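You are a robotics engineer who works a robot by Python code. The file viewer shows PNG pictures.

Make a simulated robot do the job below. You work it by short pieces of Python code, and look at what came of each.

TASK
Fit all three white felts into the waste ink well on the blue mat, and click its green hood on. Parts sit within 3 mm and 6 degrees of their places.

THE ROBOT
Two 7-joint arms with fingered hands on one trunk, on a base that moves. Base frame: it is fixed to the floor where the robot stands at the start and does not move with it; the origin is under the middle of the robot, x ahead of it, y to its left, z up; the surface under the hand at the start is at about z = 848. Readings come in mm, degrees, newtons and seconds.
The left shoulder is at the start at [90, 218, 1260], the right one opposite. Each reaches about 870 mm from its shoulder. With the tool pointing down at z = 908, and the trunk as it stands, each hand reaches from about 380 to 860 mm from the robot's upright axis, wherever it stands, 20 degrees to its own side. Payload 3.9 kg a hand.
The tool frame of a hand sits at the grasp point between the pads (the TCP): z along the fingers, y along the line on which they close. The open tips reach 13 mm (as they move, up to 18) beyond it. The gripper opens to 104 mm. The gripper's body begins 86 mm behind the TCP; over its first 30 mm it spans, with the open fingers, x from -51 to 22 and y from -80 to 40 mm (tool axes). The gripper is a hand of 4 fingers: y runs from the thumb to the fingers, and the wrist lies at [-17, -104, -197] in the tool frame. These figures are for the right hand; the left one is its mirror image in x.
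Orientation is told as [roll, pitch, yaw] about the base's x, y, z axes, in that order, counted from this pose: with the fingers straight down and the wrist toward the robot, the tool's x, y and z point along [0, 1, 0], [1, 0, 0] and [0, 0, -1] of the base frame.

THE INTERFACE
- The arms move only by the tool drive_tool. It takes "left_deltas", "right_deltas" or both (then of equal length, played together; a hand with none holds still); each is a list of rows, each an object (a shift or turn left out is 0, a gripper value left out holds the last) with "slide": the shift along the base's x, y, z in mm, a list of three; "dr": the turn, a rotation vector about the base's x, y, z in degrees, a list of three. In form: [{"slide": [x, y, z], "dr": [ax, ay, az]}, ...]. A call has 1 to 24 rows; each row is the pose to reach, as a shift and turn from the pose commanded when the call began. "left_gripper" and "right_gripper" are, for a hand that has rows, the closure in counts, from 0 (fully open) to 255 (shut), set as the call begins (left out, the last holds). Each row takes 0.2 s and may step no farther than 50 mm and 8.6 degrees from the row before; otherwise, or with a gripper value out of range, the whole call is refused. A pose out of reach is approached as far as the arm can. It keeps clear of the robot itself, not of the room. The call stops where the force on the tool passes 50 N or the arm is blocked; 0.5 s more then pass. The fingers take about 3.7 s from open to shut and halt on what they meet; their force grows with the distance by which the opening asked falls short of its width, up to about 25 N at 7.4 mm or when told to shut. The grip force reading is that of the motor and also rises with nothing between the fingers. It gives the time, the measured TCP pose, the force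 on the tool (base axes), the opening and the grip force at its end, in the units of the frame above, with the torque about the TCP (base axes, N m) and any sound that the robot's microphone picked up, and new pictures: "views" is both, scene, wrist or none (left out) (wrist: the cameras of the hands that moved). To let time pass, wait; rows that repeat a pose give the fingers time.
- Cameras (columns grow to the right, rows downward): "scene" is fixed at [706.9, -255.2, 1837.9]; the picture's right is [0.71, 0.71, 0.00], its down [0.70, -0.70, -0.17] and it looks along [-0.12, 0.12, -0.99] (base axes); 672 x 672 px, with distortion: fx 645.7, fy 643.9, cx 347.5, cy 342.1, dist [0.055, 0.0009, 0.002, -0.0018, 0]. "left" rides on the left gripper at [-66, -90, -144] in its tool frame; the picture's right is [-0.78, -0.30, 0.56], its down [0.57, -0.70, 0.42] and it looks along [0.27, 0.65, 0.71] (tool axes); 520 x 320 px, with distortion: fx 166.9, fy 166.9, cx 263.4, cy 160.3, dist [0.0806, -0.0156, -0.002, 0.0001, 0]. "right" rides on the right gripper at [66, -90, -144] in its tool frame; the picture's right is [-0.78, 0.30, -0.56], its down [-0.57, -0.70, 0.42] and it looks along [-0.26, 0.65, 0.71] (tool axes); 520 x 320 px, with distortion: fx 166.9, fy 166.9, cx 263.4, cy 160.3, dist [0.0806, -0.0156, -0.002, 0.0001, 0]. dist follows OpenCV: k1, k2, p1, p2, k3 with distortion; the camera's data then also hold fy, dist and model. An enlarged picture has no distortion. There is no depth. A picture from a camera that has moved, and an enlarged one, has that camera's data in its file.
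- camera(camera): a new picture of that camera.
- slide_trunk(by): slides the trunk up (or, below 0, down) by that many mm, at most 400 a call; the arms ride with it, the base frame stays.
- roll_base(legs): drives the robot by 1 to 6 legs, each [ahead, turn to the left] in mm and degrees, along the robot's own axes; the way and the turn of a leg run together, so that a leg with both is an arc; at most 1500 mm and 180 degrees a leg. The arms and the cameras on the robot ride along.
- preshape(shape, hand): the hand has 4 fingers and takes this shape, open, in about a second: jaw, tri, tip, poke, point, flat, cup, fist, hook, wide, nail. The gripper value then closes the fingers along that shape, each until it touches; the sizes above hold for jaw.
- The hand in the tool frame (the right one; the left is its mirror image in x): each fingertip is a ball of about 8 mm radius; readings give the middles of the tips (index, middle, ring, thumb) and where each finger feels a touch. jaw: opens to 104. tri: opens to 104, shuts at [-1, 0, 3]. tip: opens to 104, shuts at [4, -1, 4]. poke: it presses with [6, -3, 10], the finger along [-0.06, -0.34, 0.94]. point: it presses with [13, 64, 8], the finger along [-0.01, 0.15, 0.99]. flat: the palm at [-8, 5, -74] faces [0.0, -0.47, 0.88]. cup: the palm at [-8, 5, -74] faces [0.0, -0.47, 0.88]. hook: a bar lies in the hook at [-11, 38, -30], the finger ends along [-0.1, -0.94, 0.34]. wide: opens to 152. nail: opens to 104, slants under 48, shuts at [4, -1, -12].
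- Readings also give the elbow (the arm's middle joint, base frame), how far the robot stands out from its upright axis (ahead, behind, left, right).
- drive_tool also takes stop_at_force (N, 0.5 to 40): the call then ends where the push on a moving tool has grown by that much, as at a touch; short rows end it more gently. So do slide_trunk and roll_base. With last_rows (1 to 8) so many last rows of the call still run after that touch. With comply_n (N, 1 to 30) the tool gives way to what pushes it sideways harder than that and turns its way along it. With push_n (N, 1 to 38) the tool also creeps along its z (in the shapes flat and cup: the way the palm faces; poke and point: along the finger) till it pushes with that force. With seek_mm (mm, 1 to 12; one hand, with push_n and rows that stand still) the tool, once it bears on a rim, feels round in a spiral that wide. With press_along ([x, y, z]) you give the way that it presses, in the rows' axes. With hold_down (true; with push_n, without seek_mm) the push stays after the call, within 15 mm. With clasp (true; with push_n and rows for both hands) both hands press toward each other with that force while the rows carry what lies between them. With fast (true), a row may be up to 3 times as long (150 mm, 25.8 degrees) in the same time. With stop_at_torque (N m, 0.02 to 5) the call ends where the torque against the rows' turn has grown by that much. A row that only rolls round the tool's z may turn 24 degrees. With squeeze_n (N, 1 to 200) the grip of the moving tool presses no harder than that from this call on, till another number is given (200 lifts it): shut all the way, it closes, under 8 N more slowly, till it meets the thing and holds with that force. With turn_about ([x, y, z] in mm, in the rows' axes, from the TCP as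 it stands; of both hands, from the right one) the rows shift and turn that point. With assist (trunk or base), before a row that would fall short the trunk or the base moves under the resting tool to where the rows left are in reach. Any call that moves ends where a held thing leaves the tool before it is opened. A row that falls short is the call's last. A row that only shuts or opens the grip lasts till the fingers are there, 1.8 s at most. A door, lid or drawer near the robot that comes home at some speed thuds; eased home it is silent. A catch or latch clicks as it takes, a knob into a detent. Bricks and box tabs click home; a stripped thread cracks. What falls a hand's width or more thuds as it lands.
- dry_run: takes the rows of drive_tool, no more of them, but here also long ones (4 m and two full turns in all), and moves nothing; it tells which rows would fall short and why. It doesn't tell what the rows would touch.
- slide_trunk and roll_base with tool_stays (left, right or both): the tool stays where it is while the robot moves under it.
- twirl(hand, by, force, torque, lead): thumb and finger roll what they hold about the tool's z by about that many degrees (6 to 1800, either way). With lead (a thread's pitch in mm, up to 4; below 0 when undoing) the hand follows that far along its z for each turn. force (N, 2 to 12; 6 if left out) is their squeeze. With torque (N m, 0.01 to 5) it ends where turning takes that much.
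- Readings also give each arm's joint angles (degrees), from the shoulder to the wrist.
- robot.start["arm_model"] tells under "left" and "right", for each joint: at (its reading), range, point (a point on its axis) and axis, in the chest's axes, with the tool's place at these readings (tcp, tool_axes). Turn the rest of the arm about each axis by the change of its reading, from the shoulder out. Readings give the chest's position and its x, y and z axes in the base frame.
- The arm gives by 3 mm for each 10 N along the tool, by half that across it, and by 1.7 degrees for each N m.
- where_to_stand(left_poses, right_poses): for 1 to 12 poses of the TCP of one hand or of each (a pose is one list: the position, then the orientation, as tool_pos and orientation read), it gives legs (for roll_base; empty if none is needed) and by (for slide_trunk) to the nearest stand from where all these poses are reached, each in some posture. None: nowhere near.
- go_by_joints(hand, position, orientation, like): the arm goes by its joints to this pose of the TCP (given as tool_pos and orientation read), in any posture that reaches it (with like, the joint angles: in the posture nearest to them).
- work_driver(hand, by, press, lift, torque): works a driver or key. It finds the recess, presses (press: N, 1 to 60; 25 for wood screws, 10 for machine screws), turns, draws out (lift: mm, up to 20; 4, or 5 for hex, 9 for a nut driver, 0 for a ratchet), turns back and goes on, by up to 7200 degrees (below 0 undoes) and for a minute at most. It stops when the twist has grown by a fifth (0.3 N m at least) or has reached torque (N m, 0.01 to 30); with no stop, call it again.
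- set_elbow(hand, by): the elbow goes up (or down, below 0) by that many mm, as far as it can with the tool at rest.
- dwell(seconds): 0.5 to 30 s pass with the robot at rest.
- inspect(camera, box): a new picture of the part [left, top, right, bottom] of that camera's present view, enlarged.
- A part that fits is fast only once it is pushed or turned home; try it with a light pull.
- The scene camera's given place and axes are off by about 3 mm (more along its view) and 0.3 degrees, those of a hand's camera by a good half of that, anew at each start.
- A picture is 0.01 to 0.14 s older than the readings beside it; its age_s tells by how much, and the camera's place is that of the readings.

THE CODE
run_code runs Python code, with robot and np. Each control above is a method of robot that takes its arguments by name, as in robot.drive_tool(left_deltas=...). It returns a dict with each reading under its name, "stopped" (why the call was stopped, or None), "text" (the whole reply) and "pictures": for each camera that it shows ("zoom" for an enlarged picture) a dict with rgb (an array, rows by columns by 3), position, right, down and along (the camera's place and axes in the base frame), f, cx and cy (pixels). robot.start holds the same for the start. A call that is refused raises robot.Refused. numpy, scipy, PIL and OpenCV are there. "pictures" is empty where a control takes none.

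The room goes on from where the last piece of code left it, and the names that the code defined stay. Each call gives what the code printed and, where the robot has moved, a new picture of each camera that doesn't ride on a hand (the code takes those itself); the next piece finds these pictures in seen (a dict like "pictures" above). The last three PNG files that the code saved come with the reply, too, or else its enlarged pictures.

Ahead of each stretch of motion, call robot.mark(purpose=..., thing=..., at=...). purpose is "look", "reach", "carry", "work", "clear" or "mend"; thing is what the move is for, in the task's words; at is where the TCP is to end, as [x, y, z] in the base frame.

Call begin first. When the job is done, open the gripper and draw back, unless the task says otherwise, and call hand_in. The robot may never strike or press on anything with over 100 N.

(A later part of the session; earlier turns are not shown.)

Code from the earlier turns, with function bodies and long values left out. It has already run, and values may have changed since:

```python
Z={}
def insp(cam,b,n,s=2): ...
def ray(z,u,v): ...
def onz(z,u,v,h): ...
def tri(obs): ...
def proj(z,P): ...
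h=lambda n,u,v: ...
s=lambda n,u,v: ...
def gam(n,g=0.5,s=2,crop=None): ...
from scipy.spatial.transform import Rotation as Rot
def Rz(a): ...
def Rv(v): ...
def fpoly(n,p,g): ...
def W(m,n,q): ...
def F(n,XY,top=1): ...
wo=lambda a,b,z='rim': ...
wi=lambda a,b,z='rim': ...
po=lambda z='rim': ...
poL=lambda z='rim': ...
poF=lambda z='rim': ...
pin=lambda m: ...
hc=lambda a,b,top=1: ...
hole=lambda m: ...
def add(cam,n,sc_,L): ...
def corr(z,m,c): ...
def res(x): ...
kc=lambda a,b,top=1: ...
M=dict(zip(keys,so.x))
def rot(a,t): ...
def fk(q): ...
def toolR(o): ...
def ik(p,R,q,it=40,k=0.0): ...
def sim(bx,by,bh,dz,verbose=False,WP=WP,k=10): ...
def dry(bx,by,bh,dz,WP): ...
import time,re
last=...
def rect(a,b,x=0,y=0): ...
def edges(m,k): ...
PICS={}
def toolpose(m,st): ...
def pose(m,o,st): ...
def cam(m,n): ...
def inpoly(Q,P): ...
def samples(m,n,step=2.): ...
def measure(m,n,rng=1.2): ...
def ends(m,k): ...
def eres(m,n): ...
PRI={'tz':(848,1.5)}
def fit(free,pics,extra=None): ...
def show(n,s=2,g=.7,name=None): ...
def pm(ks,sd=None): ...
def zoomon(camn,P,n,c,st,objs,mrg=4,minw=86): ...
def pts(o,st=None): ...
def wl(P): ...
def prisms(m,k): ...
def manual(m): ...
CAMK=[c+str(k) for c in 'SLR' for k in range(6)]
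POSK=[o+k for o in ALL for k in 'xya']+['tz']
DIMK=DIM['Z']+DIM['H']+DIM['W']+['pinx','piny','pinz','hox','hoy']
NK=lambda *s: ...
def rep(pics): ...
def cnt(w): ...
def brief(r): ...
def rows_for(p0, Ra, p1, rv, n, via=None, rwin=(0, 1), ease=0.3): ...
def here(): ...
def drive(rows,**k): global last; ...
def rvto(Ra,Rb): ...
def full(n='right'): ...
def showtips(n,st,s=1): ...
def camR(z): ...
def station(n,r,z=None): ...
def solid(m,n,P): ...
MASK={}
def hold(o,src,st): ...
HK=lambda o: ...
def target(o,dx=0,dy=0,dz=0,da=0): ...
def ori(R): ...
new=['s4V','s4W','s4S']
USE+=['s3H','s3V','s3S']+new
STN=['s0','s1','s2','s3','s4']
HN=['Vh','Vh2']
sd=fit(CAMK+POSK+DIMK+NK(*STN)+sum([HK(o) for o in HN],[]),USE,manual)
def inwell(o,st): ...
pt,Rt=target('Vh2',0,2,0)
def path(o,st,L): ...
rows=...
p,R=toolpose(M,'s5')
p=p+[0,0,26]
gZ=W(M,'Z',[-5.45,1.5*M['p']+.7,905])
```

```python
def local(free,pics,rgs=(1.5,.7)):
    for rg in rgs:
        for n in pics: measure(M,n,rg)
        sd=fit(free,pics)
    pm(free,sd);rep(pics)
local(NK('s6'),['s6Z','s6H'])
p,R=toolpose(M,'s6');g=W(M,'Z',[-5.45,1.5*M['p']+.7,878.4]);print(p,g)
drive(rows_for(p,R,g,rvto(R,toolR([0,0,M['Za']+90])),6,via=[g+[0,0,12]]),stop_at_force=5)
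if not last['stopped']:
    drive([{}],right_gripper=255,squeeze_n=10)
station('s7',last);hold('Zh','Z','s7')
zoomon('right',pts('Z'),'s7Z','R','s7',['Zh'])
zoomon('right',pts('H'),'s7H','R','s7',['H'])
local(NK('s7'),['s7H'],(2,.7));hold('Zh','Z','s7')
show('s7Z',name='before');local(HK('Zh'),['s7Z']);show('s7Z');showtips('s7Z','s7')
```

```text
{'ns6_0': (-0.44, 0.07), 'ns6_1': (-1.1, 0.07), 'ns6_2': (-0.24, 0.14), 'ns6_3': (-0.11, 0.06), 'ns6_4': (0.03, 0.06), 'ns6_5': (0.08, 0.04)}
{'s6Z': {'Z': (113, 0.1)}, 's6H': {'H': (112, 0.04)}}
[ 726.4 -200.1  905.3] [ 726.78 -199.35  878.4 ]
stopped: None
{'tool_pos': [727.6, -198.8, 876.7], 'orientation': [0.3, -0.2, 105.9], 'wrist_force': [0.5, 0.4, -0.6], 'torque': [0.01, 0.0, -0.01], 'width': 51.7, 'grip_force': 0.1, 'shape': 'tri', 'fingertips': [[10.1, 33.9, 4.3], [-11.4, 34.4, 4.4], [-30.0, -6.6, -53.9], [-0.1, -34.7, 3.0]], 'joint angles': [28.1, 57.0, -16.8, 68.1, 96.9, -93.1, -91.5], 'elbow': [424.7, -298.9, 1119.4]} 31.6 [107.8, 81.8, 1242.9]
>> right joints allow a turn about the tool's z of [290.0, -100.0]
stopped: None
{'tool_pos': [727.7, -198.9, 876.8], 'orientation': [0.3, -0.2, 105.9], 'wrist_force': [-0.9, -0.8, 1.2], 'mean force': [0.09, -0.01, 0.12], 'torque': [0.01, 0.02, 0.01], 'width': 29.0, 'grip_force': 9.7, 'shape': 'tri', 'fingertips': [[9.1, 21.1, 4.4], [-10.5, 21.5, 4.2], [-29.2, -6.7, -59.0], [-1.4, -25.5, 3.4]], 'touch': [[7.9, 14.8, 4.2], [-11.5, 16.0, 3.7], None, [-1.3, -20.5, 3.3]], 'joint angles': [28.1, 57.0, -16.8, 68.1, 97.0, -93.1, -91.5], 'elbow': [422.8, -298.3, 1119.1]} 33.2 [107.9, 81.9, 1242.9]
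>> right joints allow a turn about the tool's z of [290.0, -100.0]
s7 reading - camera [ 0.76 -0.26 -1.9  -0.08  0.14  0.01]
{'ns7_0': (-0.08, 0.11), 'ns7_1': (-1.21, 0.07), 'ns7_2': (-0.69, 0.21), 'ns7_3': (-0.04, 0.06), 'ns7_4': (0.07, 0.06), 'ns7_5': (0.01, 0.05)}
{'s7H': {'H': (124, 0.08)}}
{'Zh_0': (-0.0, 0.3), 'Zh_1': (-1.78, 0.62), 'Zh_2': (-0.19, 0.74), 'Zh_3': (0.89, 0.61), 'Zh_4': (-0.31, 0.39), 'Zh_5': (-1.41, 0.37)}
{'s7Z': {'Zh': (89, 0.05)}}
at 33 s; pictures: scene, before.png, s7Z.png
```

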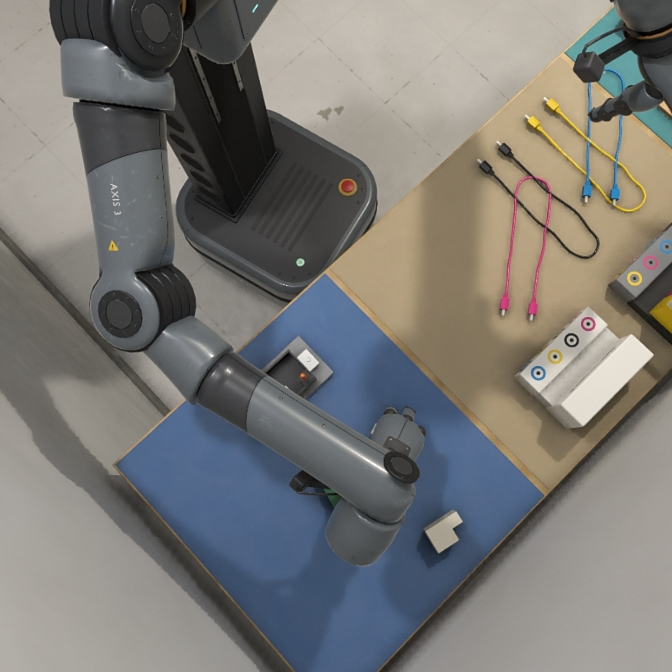

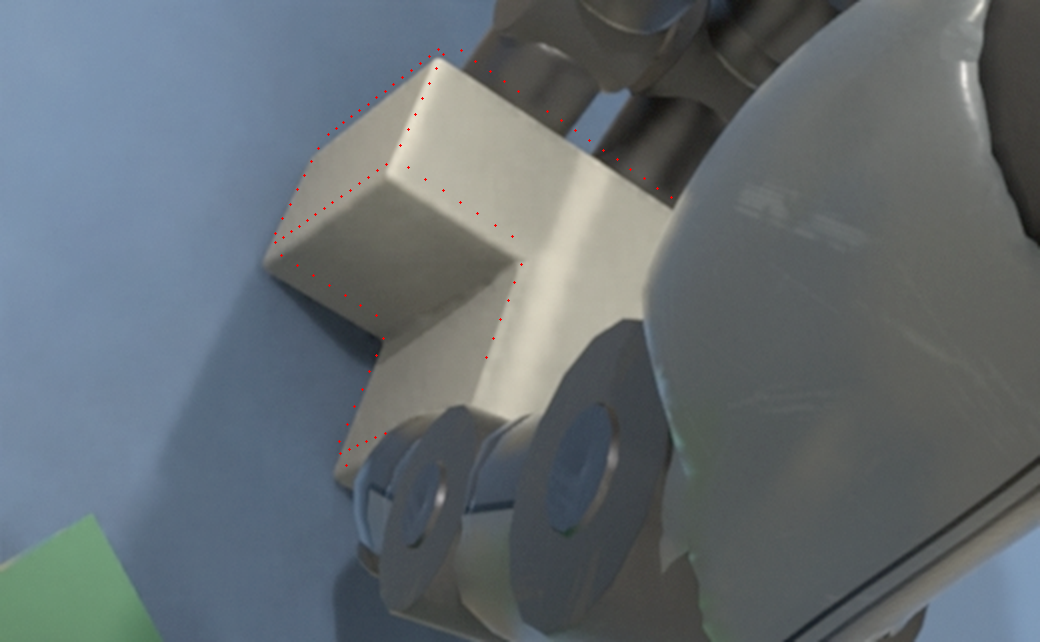

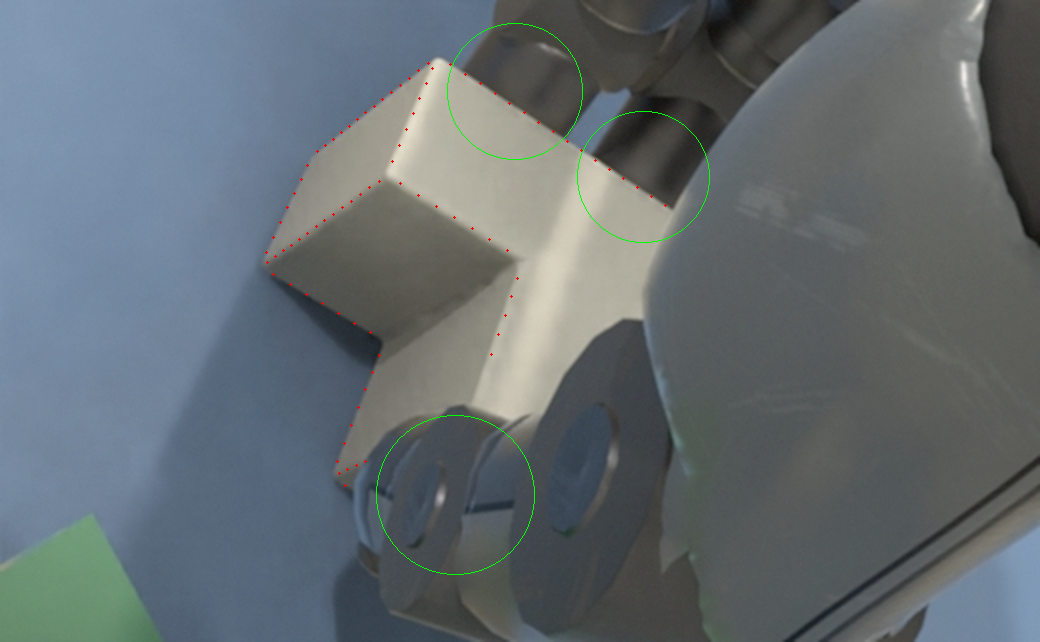

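```python
p,R=toolpose(M,'s7');pt,Rt=target('Zh',0,0,37);print(pt,ori(Rt))
top=pt+[0,0,17]
rows=rows_for(p,R,top,rvto(R,Rt),14,via=[p+[0,0,70],p+[-10,0,90],top+[25,0,28],top+[0,0,20]],rwin=(.15,.95))
rows+=[{'slide':list(pt+[0,0,h_]-p),'dr':rows[-1]['dr']} for h_ in(13,7,2,0)]
for a in rows: print(np.array(a['slide'])+p)
robot.mark(purpose='carry',thing='Z-shaped white felt into the waste ink well',at=list(target('Zh')[0].round(1)))
drive(rows)
station('s8',last);hold('Zh2','Zh','s8')
O=['Zh2','Vw','W']
zoomon('right',pts('Zh2','s8'),'s8Z','R','s8',O)
zoomon('right',pts('W'),'s8W','R','s8',O)
Z['s8S']=robot.inspect(camera='scene',box=[224,331,336,443])['pictures']['zoom'];PICS['s8S']=('S','s8',O)
show('s8Z');show('s8W');show('s8S')
```

```text
[ 556.32 -225.42  927.45] [ 0.55 -1.1  87.43]
[ 726.85 -199.85  880.85]
[ 726.7  -199.86  889.37]
[ 725.63 -199.98  903.53]
[ 720.58 -200.67  922.67]
[ 706.27 -202.9   941.2 ]
[ 685.75 -206.22  952.71]
[ 663.14 -209.9   959.31]
[ 639.87 -213.66  962.92]
[ 616.35 -217.37  964.34]
[ 592.89 -220.9   963.58]
[ 573.48 -223.59  960.38]
[ 560.78 -225.08  954.46]
[ 556.55 -225.41  947.28]
[ 556.32 -225.42  944.45]
[ 556.32 -225.42  940.45]
[ 556.32 -225.42  934.45]
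[ 556.32 -225.42  929.45]
[ 556.32 -225.42  927.45]
stopped: None
{'tool_pos': [558.4, -224.9, 927.5], 'orientation': [0.7, -1.1, 87.5], 'wrist_force': [0.4, -0.3, -0.2], 'torque': [0.01, 0.03, 0.02], 'width': 28.9, 'grip_force': 10.2, 'shape': 'tri', 'fingertips': [[9.8, 19.7, 4.2], [-10.5, 21.5, 4.2], [-30.1, -5.4, -62.5], [-1.4, -25.5, 3.4]], 'touch': [[8.0, 15.2, 3.5], [-10.4, 15.8, 4.3], None, [-0.2, -19.8, 3.2]], 'joint angles': [-30.2, 68.3, 22.9, 117.0, 107.1, -76.2, -68.2], 'elbow': [226.1, -393.9, 1158.8]} 37.3 [107.9, 81.8, 1242.6]
>> right joints allow a turn about the tool's z of [150.0, -140.0]
s8 reading - camera [ 3.2  -0.77  2.01 -0.02 -0.    0.04]
at 37 s; pictures: scene, s8Z.png, s8W.png, s8S.png
```

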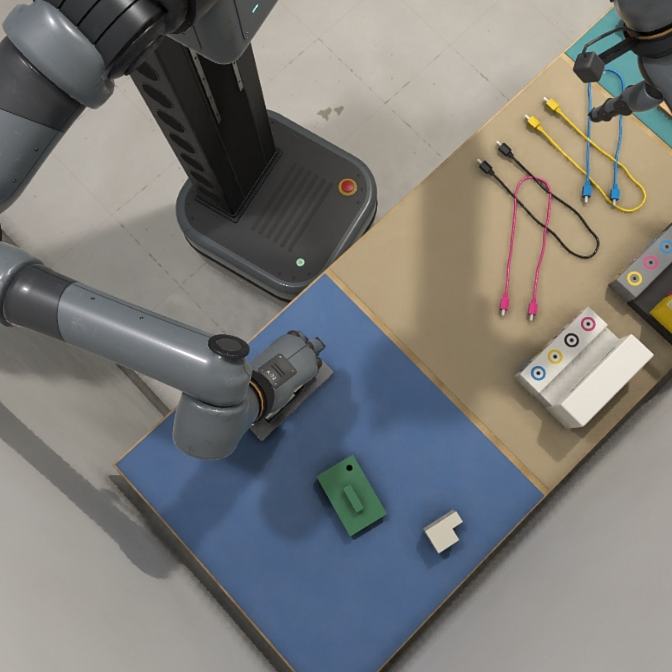

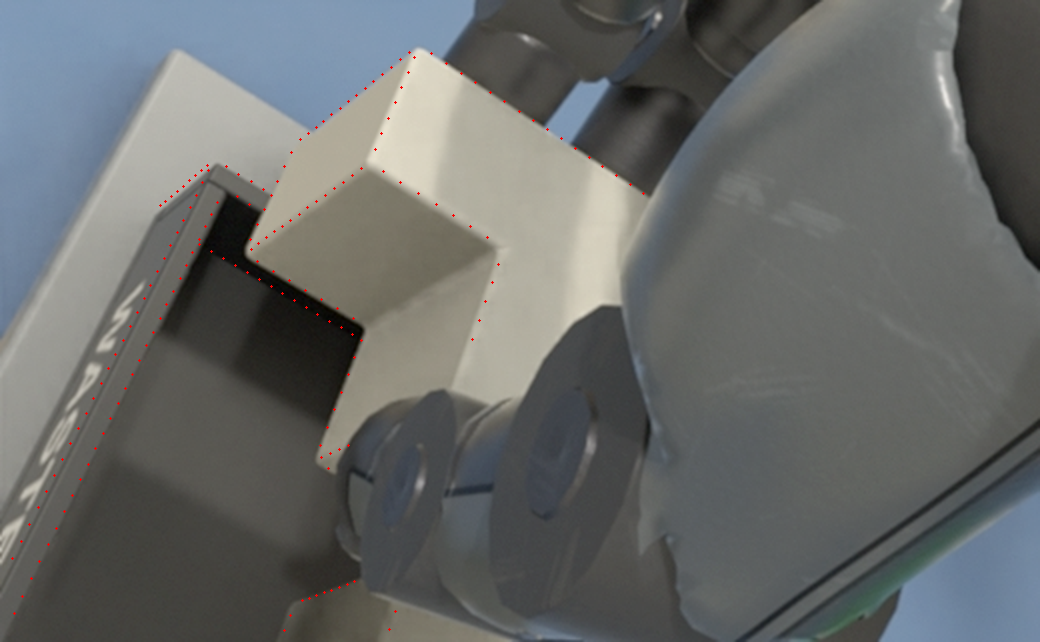

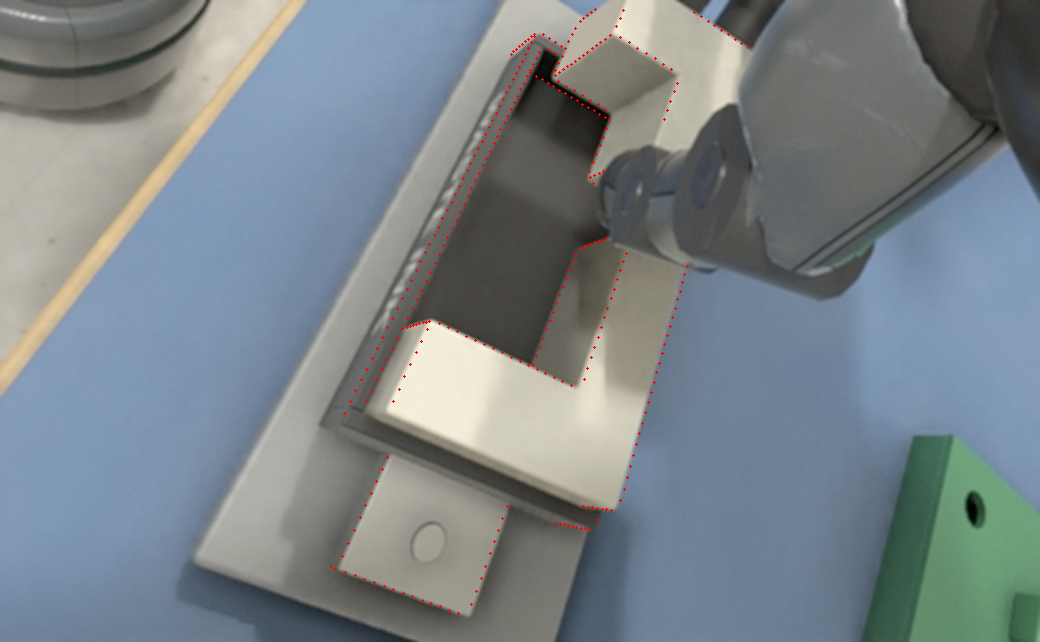

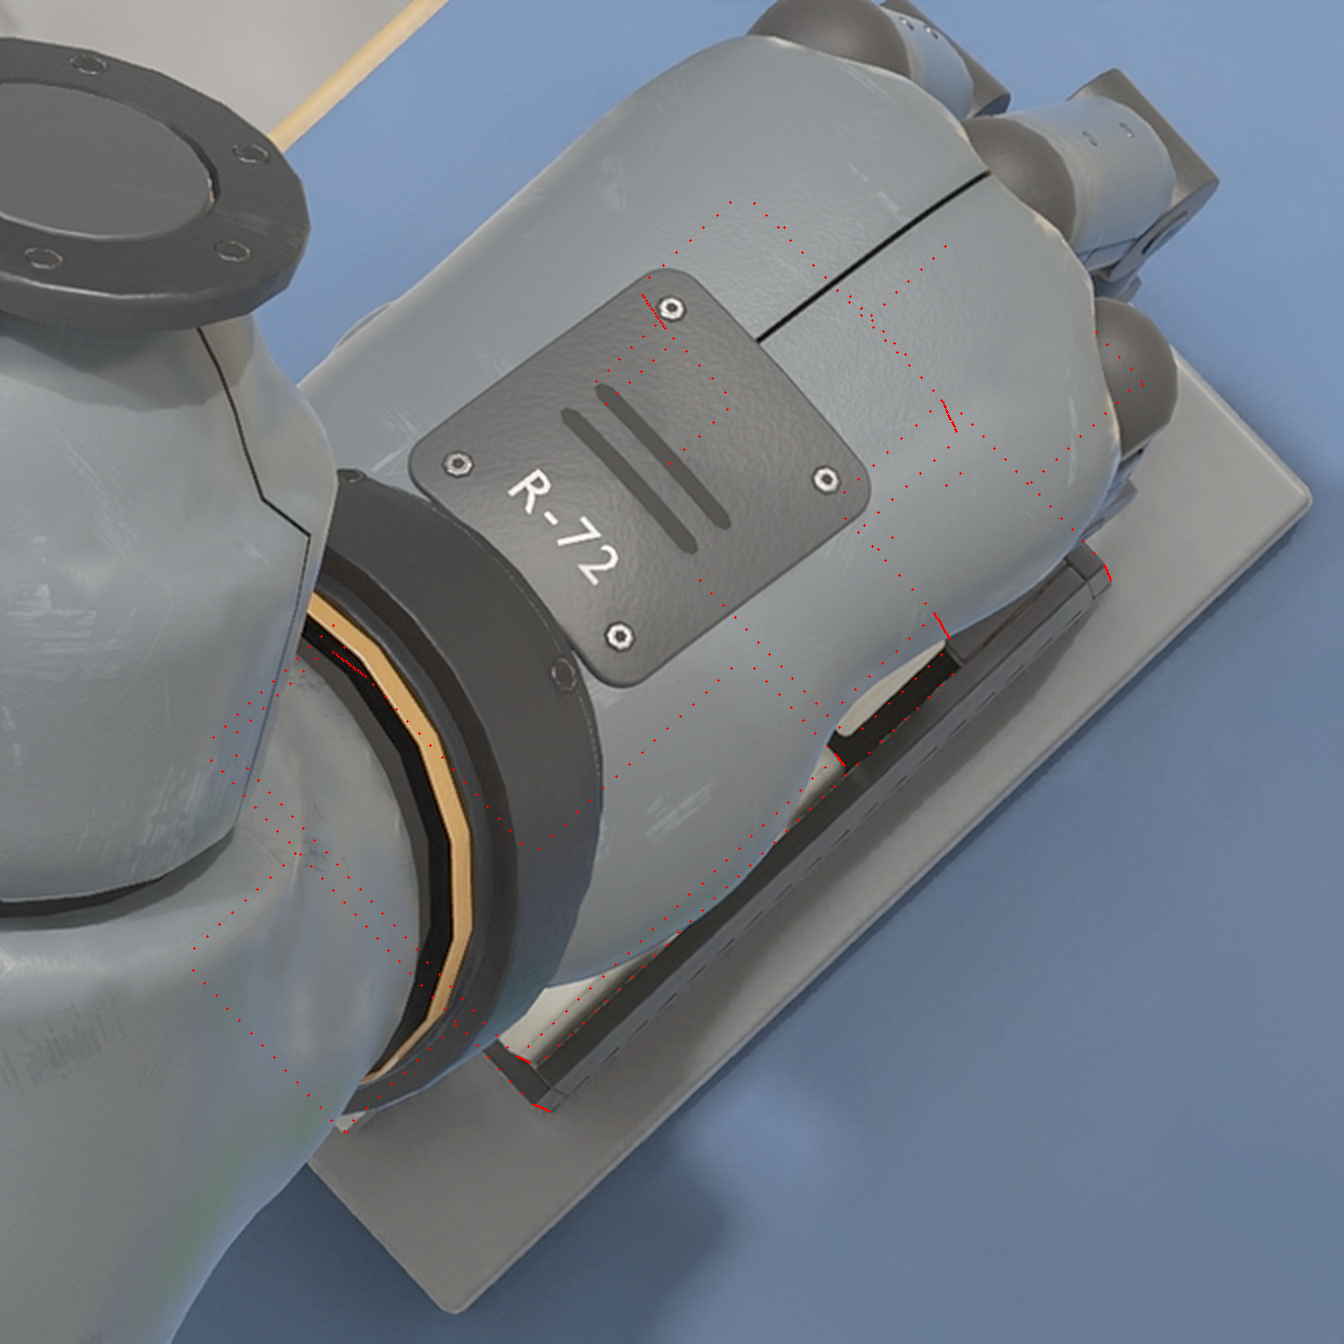

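```python
for k in list(PRI):
    if k[0]=='n': PRI[k]=(PRI[k][0],.7 if int(k[-1])<3 else .07)
_st=station
def station(n,r,z=None):
    _st(n,r,z)
    for k in NK(n): PRI[k]=(PRI[k][0],.7 if int(k[-1])<3 else .07)
MASK['s8S']=[[(490,1035),(545,985),(640,965),(800,810),(835,725),(880,675),(950,635),(1080,560),(1130,560),(1130,620),(550,1150)]]
MASK['s6S']=[[(440,515),(780,180),(1000,180),(1200,400),(1150,620),(880,780)]]
zoomon('right',pts('H'),'s8H','R','s8',['H'])
WK=lambda o:[o+k for k in 'xyaz']
new=['s8Z','s8W','s8S','s6S']
local(NK('s8')+HK('Zh2')+WK('Vw'),new,(1.2,.6))
USE+=['s6Z','s6H','s7H']+new;STN+=['s6','s7','s8'];HN+=['Zh2']
t=time.time()
sd=fit(CAMK+POSK+DIMK+NK(*STN)+sum([HK(o) for o in HN],[])+WK('Vw'),USE,manual);print(time.time()-t)
pm(CAMK+POSK+DIMK+NK('s8')+HK('Zh2')+WK('Vw'),sd);rep(new)
inwell('Zh2','s8');inwell('Vw','s8');p,R=toolpose(M,'s8');print(p,ori(R))
show('s8Z');show('s8W');show('s8S')
```

```text
{'ns8_0': (1.23, 0.08), 'ns8_1': (-0.44, 0.09), 'ns8_2': (1.41, 0.19), 'ns8_3': (0.02, 0.06), 'ns8_4': (0.04, 0.07), 'ns8_5': (0.05, 0.05), 'Zh2_0': (0.05, 0.16), 'Zh2_1': (-0.2, 0.3), 'Zh2_2': (-0.25, 0.32), 'Zh2_3': (0.57, 0.49), 'Zh2_4': (0.15, 0.37), 'Zh2_5': (0.01, 0.28), 'Vwx': (-0.46, 0.11), 'Vwy': (-0.72, 0.07), 'Vwa': (-0.12, 0.12), 'Vwz': (-0.21, 0.26)}
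{'s8Z': {'Zh2': (81, 0.09), 'Vw': (13, 0.06), 'W': (82, 0.23)}, 's8W': {'Zh2': (63, 0.21), 'Vw': (99, 0.07), 'W': (110, 0.14)}, 's8S': {'Zh2': (10, 0.07), 'Vw': (26, 0.05), 'W': (44, 0.1)}, 's6S': {'Vw': (9, 0.06), 'W': (141, 0.13)}}
10.384107112884521
{'S0': (-3.85, 1.22), 'S1': (-0.72, 1.34), 'S2': (-0.95, 1.24), 'S3': (0.22, 0.08), 'S4': (-0.08, 0.07), 'S5': (0.04, 0.08), 'L0': (1.98, 0.52), 'L1': (-1.91, 0.49), 'L2': (-1.99, 0.78), 'L3': (0.01, 0.03), 'L4': (0.01, 0.04), 'L5': (0.02, 0.08), 'R0': (-0.57, 0.35), 'R1': (-0.99, 0.36), 'R2': (-1.44, 0.68), 'R3': (-0.25, 0.05), 'R4': (0.03, 0.05), 'R5': (-0.02, 0.08), 'Wx': (561.23, 0.3), 'Wy': (-254.2, 0.31), 'Wa': (-1.2, 0.08), 'Zx': (739.78, 0.3), 'Zy': (-224.13, 0.29), 'Za': (15.87, 0.11), 'Px': (891.2, 0.41), 'Py': (-230.77, 0.4), 'Pa': (-13.54, 0.13), 'Vx': (770.62, 0.36), 'Vy': (-433.58, 0.36), 'Va': (161.39, 0.12), 'Hx': (750.36, 0.29), 'Hy': (-289.82, 0.28), 'Ha': (75.38, 0.08), 'tz': (847.77, 0.7), 'p': (17.95, 0.03), 'g': (0.41, 0.02), 'H': (31.77, 0.1), 'HW': (31.02, 0.04), 'HL': (48.97, 0.07), 'HH': (17.86, 0.11), 'kW': (6.16, 0.05), 'kL': (19.6, 0.12), 'kx': (0.53, 0.05), 'ky': (-5.28, 0.12), 'kH': (10.66, 0.17), 'WW': (30.44, 0.04), 'WL': (48.4, 0.06), 't': (3.12, 0.03), 'ty': (3.23, 0.04), 'plate': (856.63, 0.78), 'rim': (877.49, 0.69), 'flo': (860.33, 0.71), 'pox': (9.51, 0.06), 'poy': (27.2, 0.07), 'tabw': (14.87, 0.04), 'tabl': (68.48, 0.09), 'tabz': (863.76, 0.7), 'pinx': (17.01, 0.12), 'piny': (35.07, 0.14), 'pinz': (905.99, 0.77), 'hox': (16.91, 0.16), 'hoy': (35.01, 0.19), 'ns8_0': (1.47, 0.33), 'ns8_1': (-0.13, 0.34), 'ns8_2': (1.26, 0.32), 'ns8_3': (0.02, 0.06), 'ns8_4': (0.04, 0.07), 'ns8_5': (0.05, 0.05), 'Zh2_0': (0.27, 0.31), 'Zh2_1': (-0.36, 0.4), 'Zh2_2': (-0.18, 0.7), 'Zh2_3': (0.37, 0.5),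 'Zh2_4': (0.12, 0.37), 'Zh2_5': (0.0, 0.28), 'Vwx': (-0.46, 0.12), 'Vwy': (-0.73, 0.07), 'Vwa': (-0.09, 0.12), 'Vwz': (-0.32, 0.31)}
{'s8Z': {'Zh2': (81, 0.07), 'Vw': (13, 0.04), 'W': (82, 0.22)}, 's8W': {'Zh2': (63, 0.2), 'Vw': (99, 0.06), 'W': (110, 0.13)}, 's8S': {'Zh2': (10, 0.07), 'Vw': (26, 0.04), 'W': (44, 0.07)}, 's6S': {'Vw': (9, 0.05), 'W': (141, 0.12)}}
Zh2 in well frame [ -0.1    0.4  897.23] [-0.33  0.32  0.09]
    [-26.52  44.48] [-26.7   44.84 897.13]
    [-26.52  27.34] [-26.67  27.7  897.22]
    [-8.57 27.34] [ -8.72  27.73 897.12]
    [-8.57  9.39] [ -8.69   9.78 897.23]
    [26.52  9.39] [ 26.4    9.83 897.03]
    [26.52 26.52] [ 26.37  26.97 896.93]
    [ 8.57 26.52] [  8.42  26.94 897.03]
    [ 8.57 44.48] [  8.39  44.9  896.93]
Vw in well frame [ -0.46  -0.73 860.01] [ 0.    0.   -0.09]
    [-26.52 -27.34] [-27.02 -28.03 860.01]
    [-26.52 -44.48] [-27.05 -45.17 860.01]
    [ 26.52 -44.48] [ 26.   -45.25 860.01]
    [26.52  8.57] [ 26.08   7.79 860.01]
    [9.39 8.57] [  8.95   7.82 860.01]
    [  9.39 -27.34] [  8.89 -28.09 860.01]
[ 556.67 -224.26  926.76] [ 0.74 -1.13 87.51]
at 37 s; pictures: s8Z.png, s8W.png, s8S.png
```

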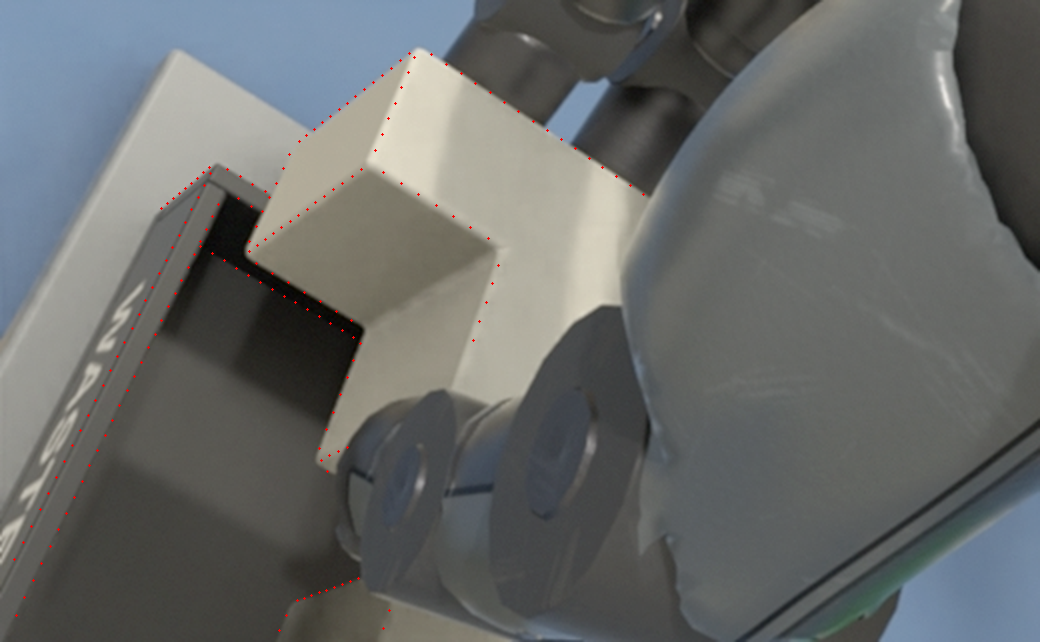

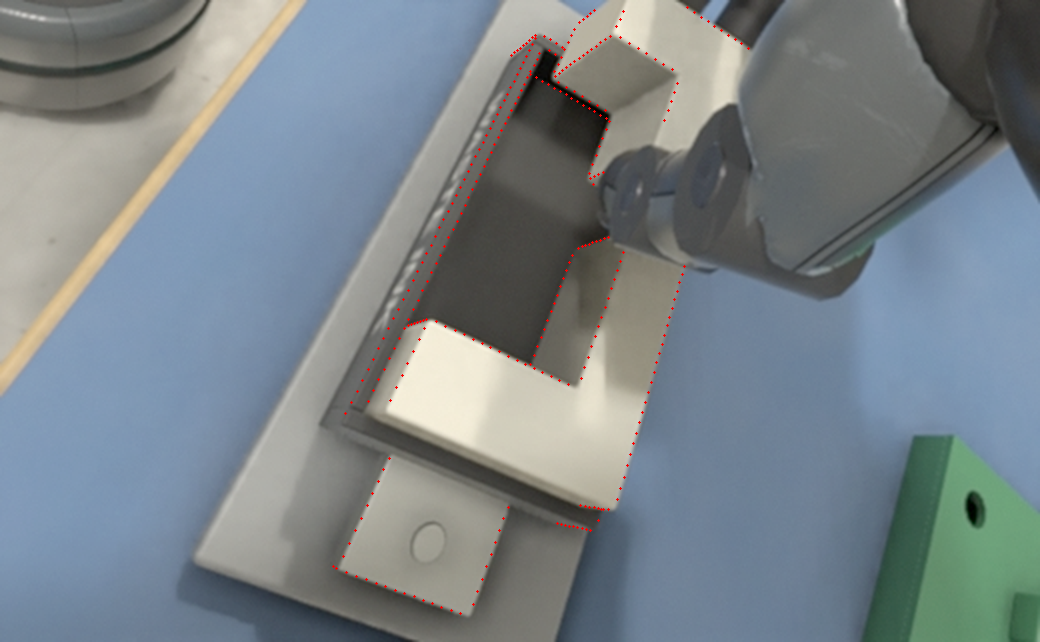

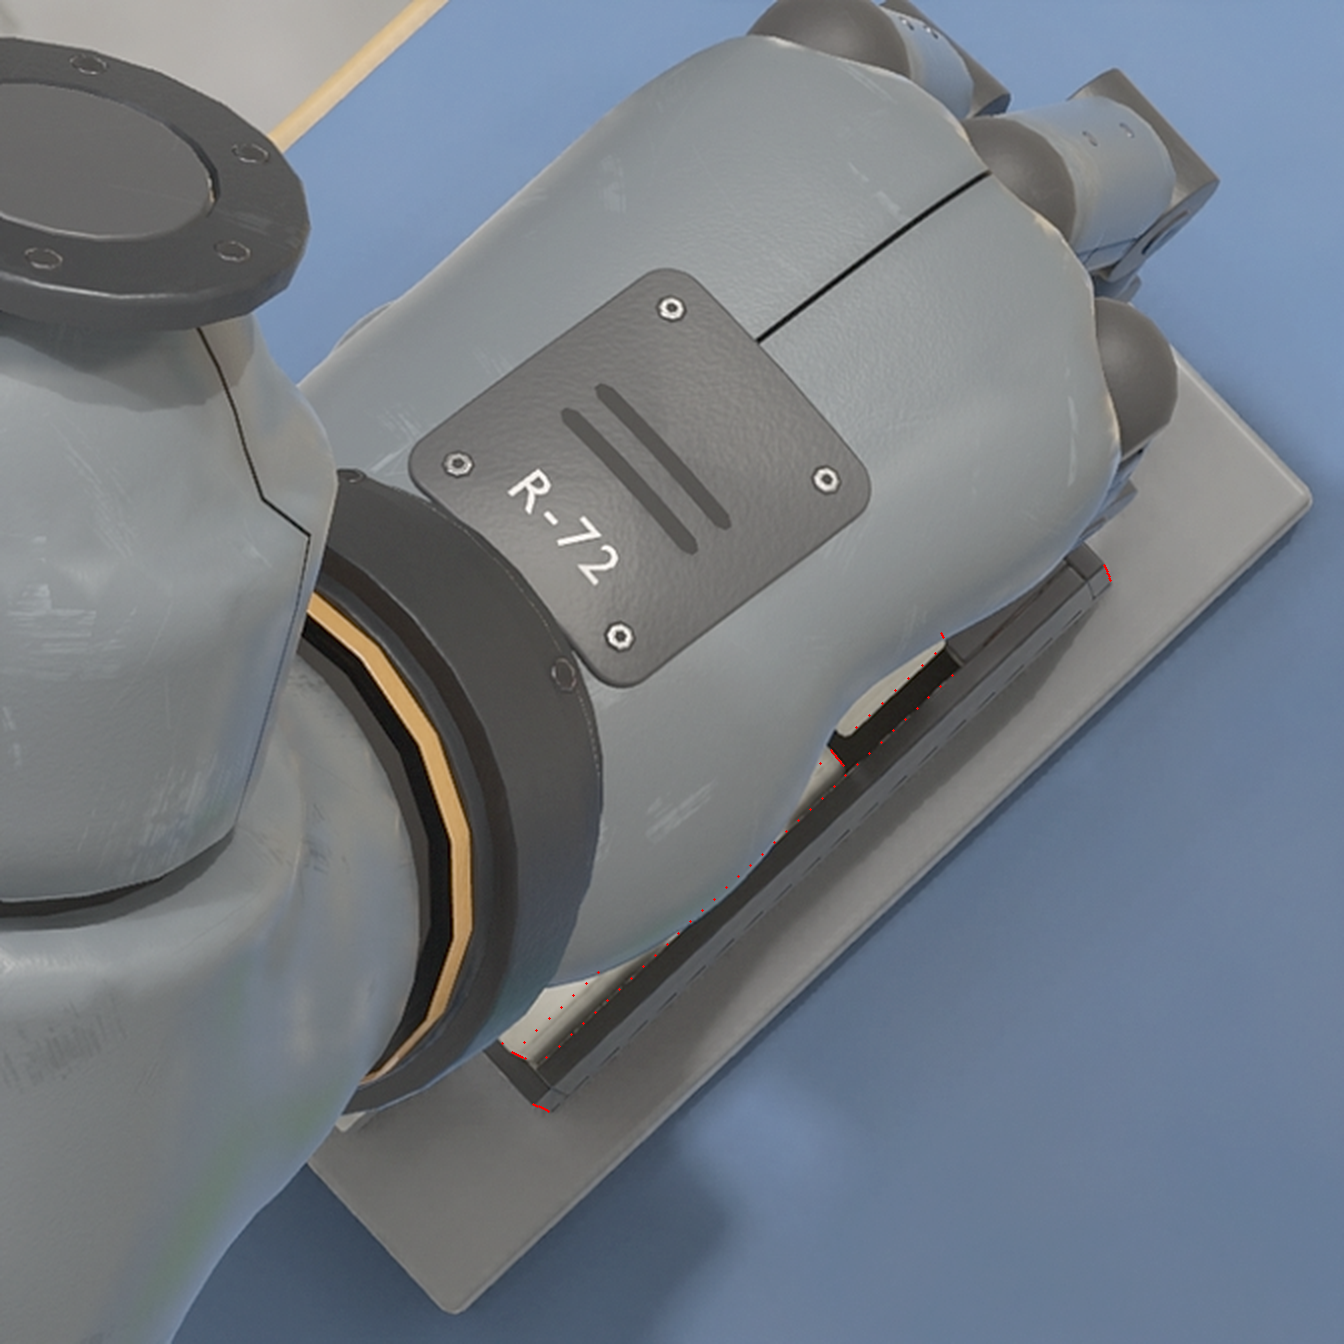

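```python
rows=path('Zh2','s8',[(0,-.45,35),(0,-.45,33),(0,-.45,30),(0,-.45,26),(0,-.45,22),(0,-.45,19),(0,-.45,17),(0,-.45,15),(0,-.45,12),(.1,-.2,9),(.2,.2,6),(.3,.6,3.5),(.4,.8,1.8),(.4,.8,.6)])
drive(rows,stop_at_force=4)
station('s9',last);hold('Zh3','Zh2','s9')
O=['Zh3','Vw','W']
zoomon('right',pts('W'),'s9W','R','s9',O,mrg=10)
Z['s9S']=robot.inspect(camera='scene',box=[224,331,336,443])['pictures']['zoom'];PICS['s9S']=('S','s9',O)
local(NK('s9')+HK('Zh3'),['s9W'])
show('s9W');show('s9S');inwell('Zh3','s9')
```

```text
stopped: None
{'tool_pos': [556.3, -223.7, 891.9], 'orientation': [0.5, -1.3, 87.5], 'wrist_force': [-0.1, -0.2, 2.1], 'torque': [-0.01, -0.01, 0.0], 'width': 29.0, 'grip_force': 10.1, 'shape': 'tri', 'fingertips': [[9.8, 19.7, 4.2], [-10.5, 21.5, 4.2], [-30.1, -5.4, -62.5], [-1.4, -25.5, 3.4]], 'touch': [[8.4, 14.6, 4.8], [-11.9, 15.9, 4.5], None, [0.1, -19.7, 2.9]], 'joint angles': [-28.4, 67.0, 16.7, 114.4, 104.6, -72.9, -71.6], 'elbow': [228.4, -389.6, 1148.3]} 40.5 [106.9, 83.2, 1244.0]
>> right joints allow a turn about the tool's z of [190.0, -140.0]
s9 reading - camera [ 0.3   0.21  2.04 -0.12  0.12 -0.04]
{'ns9_0': (0.68, 0.08), 'ns9_1': (0.06, 0.06), 'ns9_2': (0.89, 0.17), 'ns9_3': (-0.03, 0.06), 'ns9_4': (0.07, 0.07), 'ns9_5': (-0.02, 0.05), 'Zh3_0': (-0.22, 0.36), 'Zh3_1': (-0.53, 0.73), 'Zh3_2': (-0.51, 0.91), 'Zh3_3': (-0.42, 0.71), 'Zh3_4': (0.5, 0.63), 'Zh3_5': (-0.33, 0.61)}
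{'s9W': {'Zh3': (51, 0.12), 'Vw': (77, 0.01), 'W': (91, 0.12)}}
Zh3 in well frame [  0.18   0.66 861.35] [0.36 0.51 0.44]
    [-26.52  44.48] [-26.68  44.93 861.87]
    [-26.52  27.34] [-26.55  27.79 861.76]
    [-8.57 27.34] [ -8.59  27.93 861.6 ]
    [-8.57  9.39] [ -8.46   9.98 861.48]
    [26.52  9.39] [ 26.63  10.25 861.17]
    [26.52 26.52] [ 26.5   27.38 861.28]
    [ 8.57 26.52] [  8.55  27.24 861.44]
    [ 8.57 44.48] [  8.41  45.2  861.55]
at 40 s; pictures: scene, s9W.png, s9S.png
```

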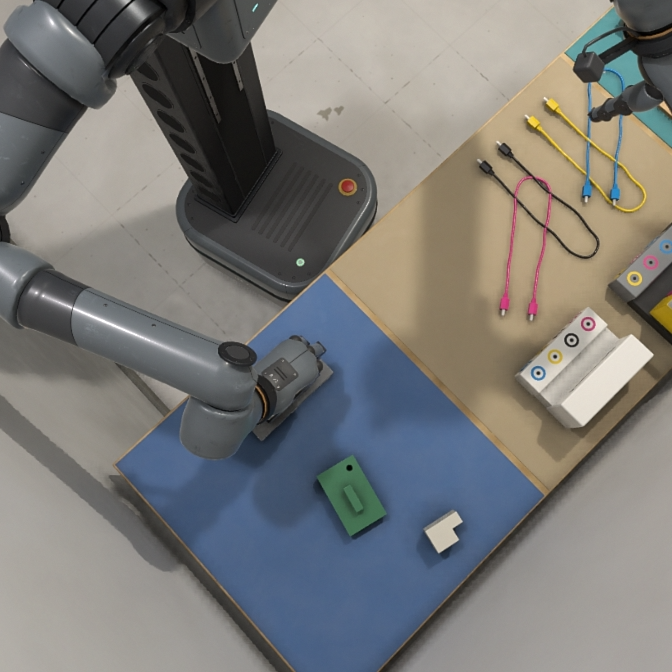

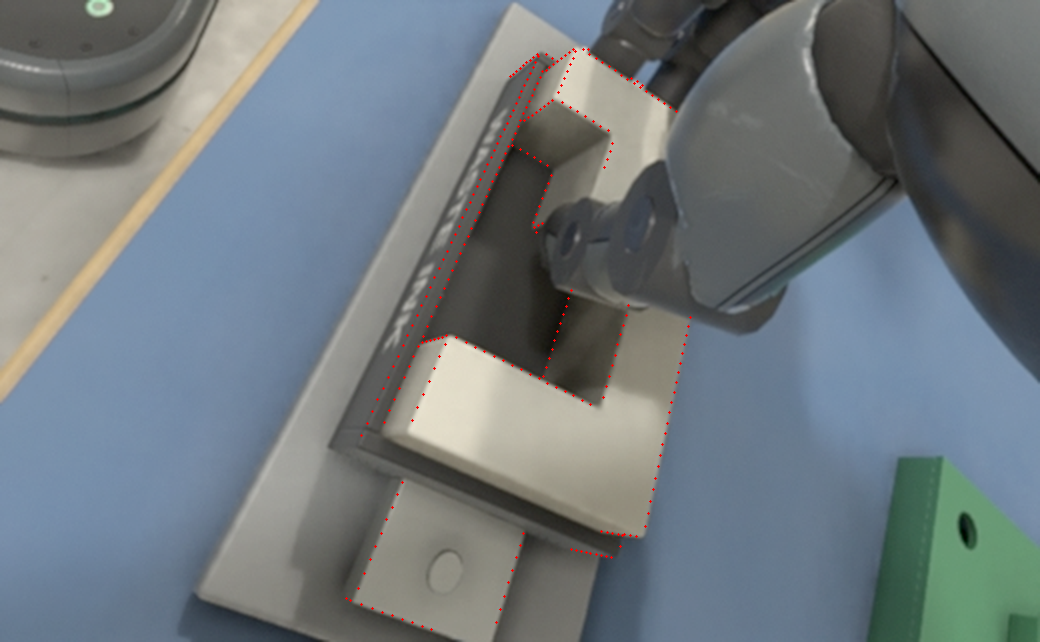

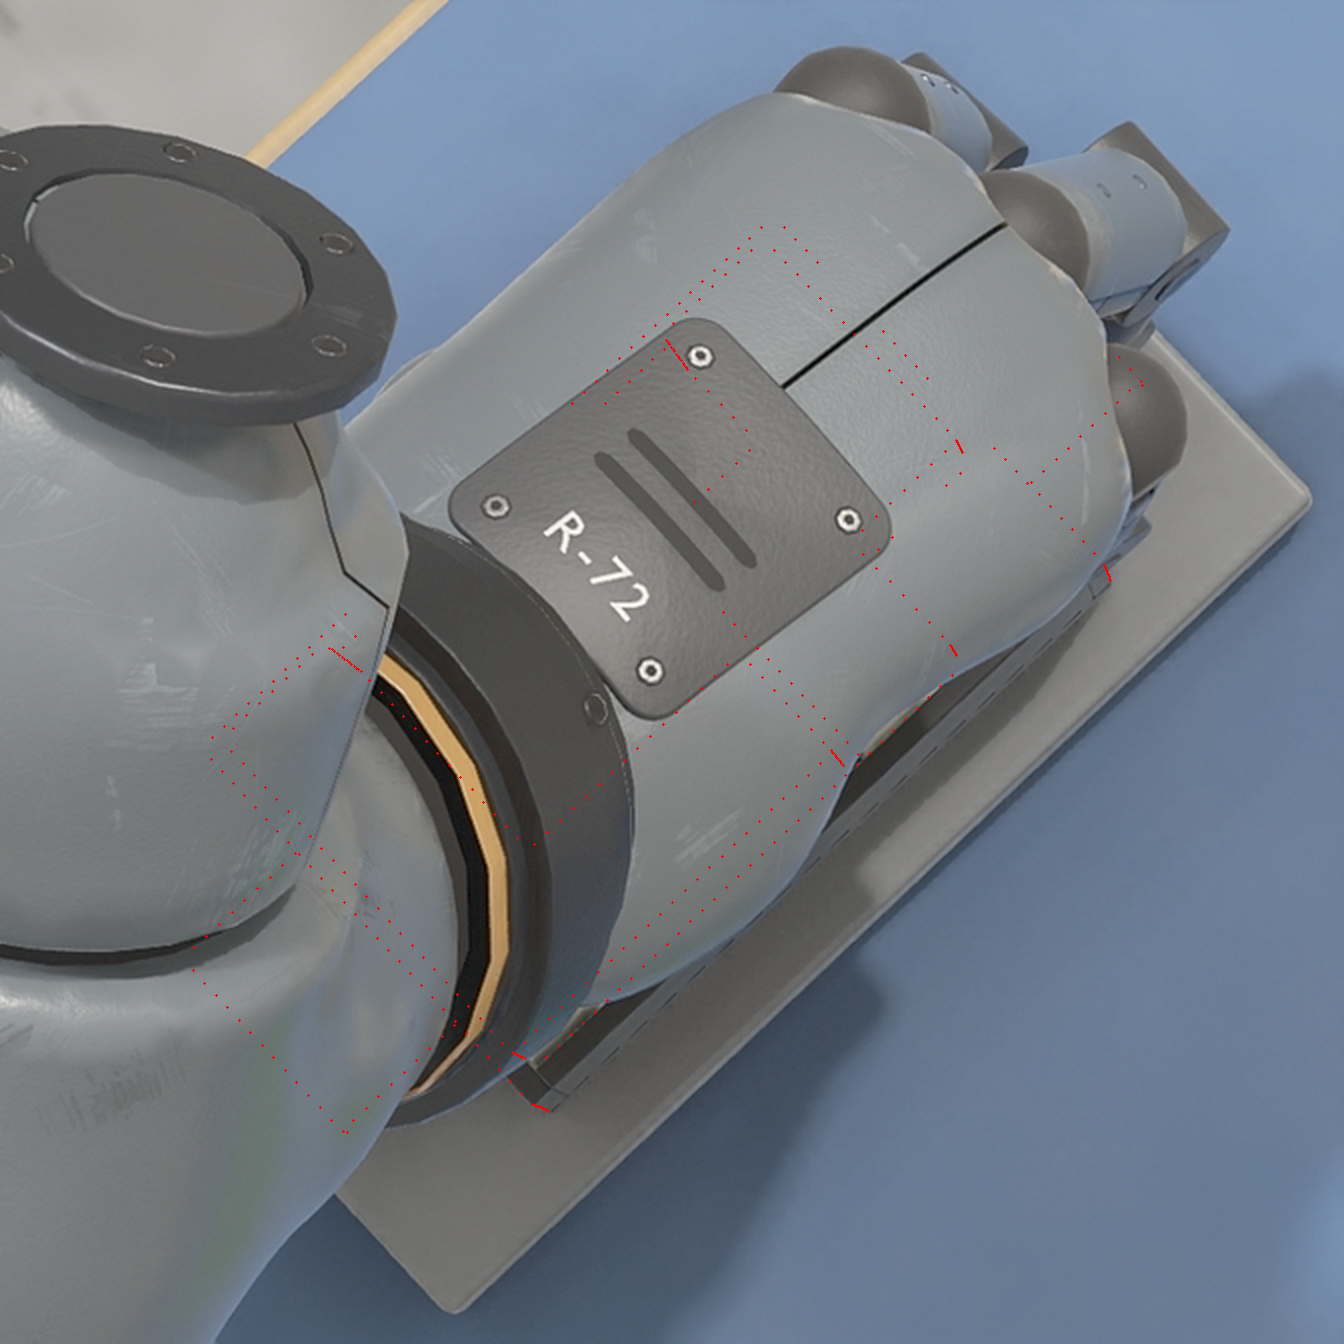

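```python
p,R=target('Zh2',.4,.8,.6)
gP=W(M,'P',[-.5*M['p']+1.5,-6.5,905]);print(gP)
p2=p+[0,0,28]
rows=rows_for(p2,R,gP,rvto(R,toolR([0,0,M['Pa']])),18,via=[p2+[10,0,30],gP+[-20,0,50]],ease=.25)
print(robot.dry_run(right_deltas=[{'slide':list(np.array(a['slide'])+[0,0,28]),'dr':a['dr']} for a in rows]+[{'slide':list(gP-p-[0,0,26]),'dr':rows[-1]['dr']},{'slide':list(np.array([552,-261,935])-p),'dr':[0,0,-89]},{'slide':list(np.array([552,-261,903])-p),'dr':[0,0,-89]}])['text'])
robot.mark(purpose='clear',thing='Z-shaped white felt',at=list(p2.round(1)))
drive([{}],right_gripper=cnt(47))
drive(rows_for(p,R,p2,[0,0,0],3))
robot.mark(purpose='reach',thing='P-shaped white felt',at=[*gP[:2].round(1),879])
drive(rows,right_gripper=cnt(53))
station('s10',last)
zoomon('right',pts('P'),'s10P','R','s10',['P']);show('s10P');showtips('s10P','s10')
M.update(Zwx=.2,Zwy=.7,Zwa=0,Zwz=0)
Z['s10S']=robot.inspect(camera='scene',box=[224,331,336,443])['pictures']['zoom'];PICS['s10S']=('S',None,['Vw','Zw','W']);show('s10S');full()
```

```text
[ 882.4  -235.33  905.  ]
every row is in reach
right fingertips at the last pose, as now bent (base frame): [[572.0, -253.0, 900.0], [573.0, -273.0, 900.0], [545.0, -291.0, 966.0], [526.0, -262.0, 900.0]]
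stopped: None
{'tool_pos': [556.3, -223.6, 891.7], 'orientation': [0.5, -1.5, 87.5], 'wrist_force': [-0.1, 0.5, -0.4], 'mean force': [0.04, -0.17, 0.15], 'torque': [-0.02, 0.0, -0.01], 'width': 47.0, 'grip_force': 0.0, 'shape': 'tri', 'fingertips': [[10.6, 30.9, 4.1], [-10.8, 30.3, 4.8], [-29.9, -7.5, -54.6], [-0.1, -31.7, 2.5]], 'joint angles': [-28.4, 67.0, 16.6, 114.3, 104.6, -72.9, -71.6], 'elbow': [227.8, -393.2, 1148.4]} 42.0 [107.0, 83.0, 1244.0]
>> right joints allow a turn about the tool's z of [190.0, -140.0]
stopped: None
{'tool_pos': [557.5, -224.5, 918.5], 'orientation': [0.4, -1.3, 87.4], 'wrist_force': [-1.1, -0.1, 0.1], 'torque': [-0.02, -0.03, -0.01], 'width': 47.0, 'grip_force': 0.1, 'shape': 'tri', 'fingertips': [[10.6, 30.9, 4.1], [-10.8, 30.3, 4.8], [-30.5, -6.6, -53.8], [-0.1, -31.7, 2.5]], 'joint angles': [-30.0, 67.7, 21.4, 116.6, 106.4, -75.1, -69.3], 'elbow': [225.0, -393.5, 1155.5]} 43.0 [106.9, 83.1, 1244.0]
>> right joints allow a turn about the tool's z of [160.0, -140.0]
stopped: None
{'tool_pos': [882.2, -235.5, 905.1], 'orientation': [0.0, 0.2, -13.5], 'wrist_force': [-1.0, 1.3, -0.2], 'torque': [-0.02, -0.03, -0.01], 'width': 52.2, 'grip_force': 0.1, 'shape': 'tri', 'fingertips': [[9.7, 34.7, 3.7], [-10.7, 33.6, 4.5], [-30.5, -6.6, -53.8], [-0.1, -35.5, 2.6]], 'joint angles': [29.7, 53.0, -24.9, 71.9, 34.9, -58.9, 43.1], 'elbow': [431.6, -280.4, 1102.9]} 47.1 [107.2, 83.1, 1243.5]
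>> right joints allow a turn about the tool's z of [70.0, -60.0]
s10 reading - camera [0.88 0.29 0.62 0.05 0.02 0.17]
at 47 s; pictures: scene, s10P.png, s10S.png, right.png
```

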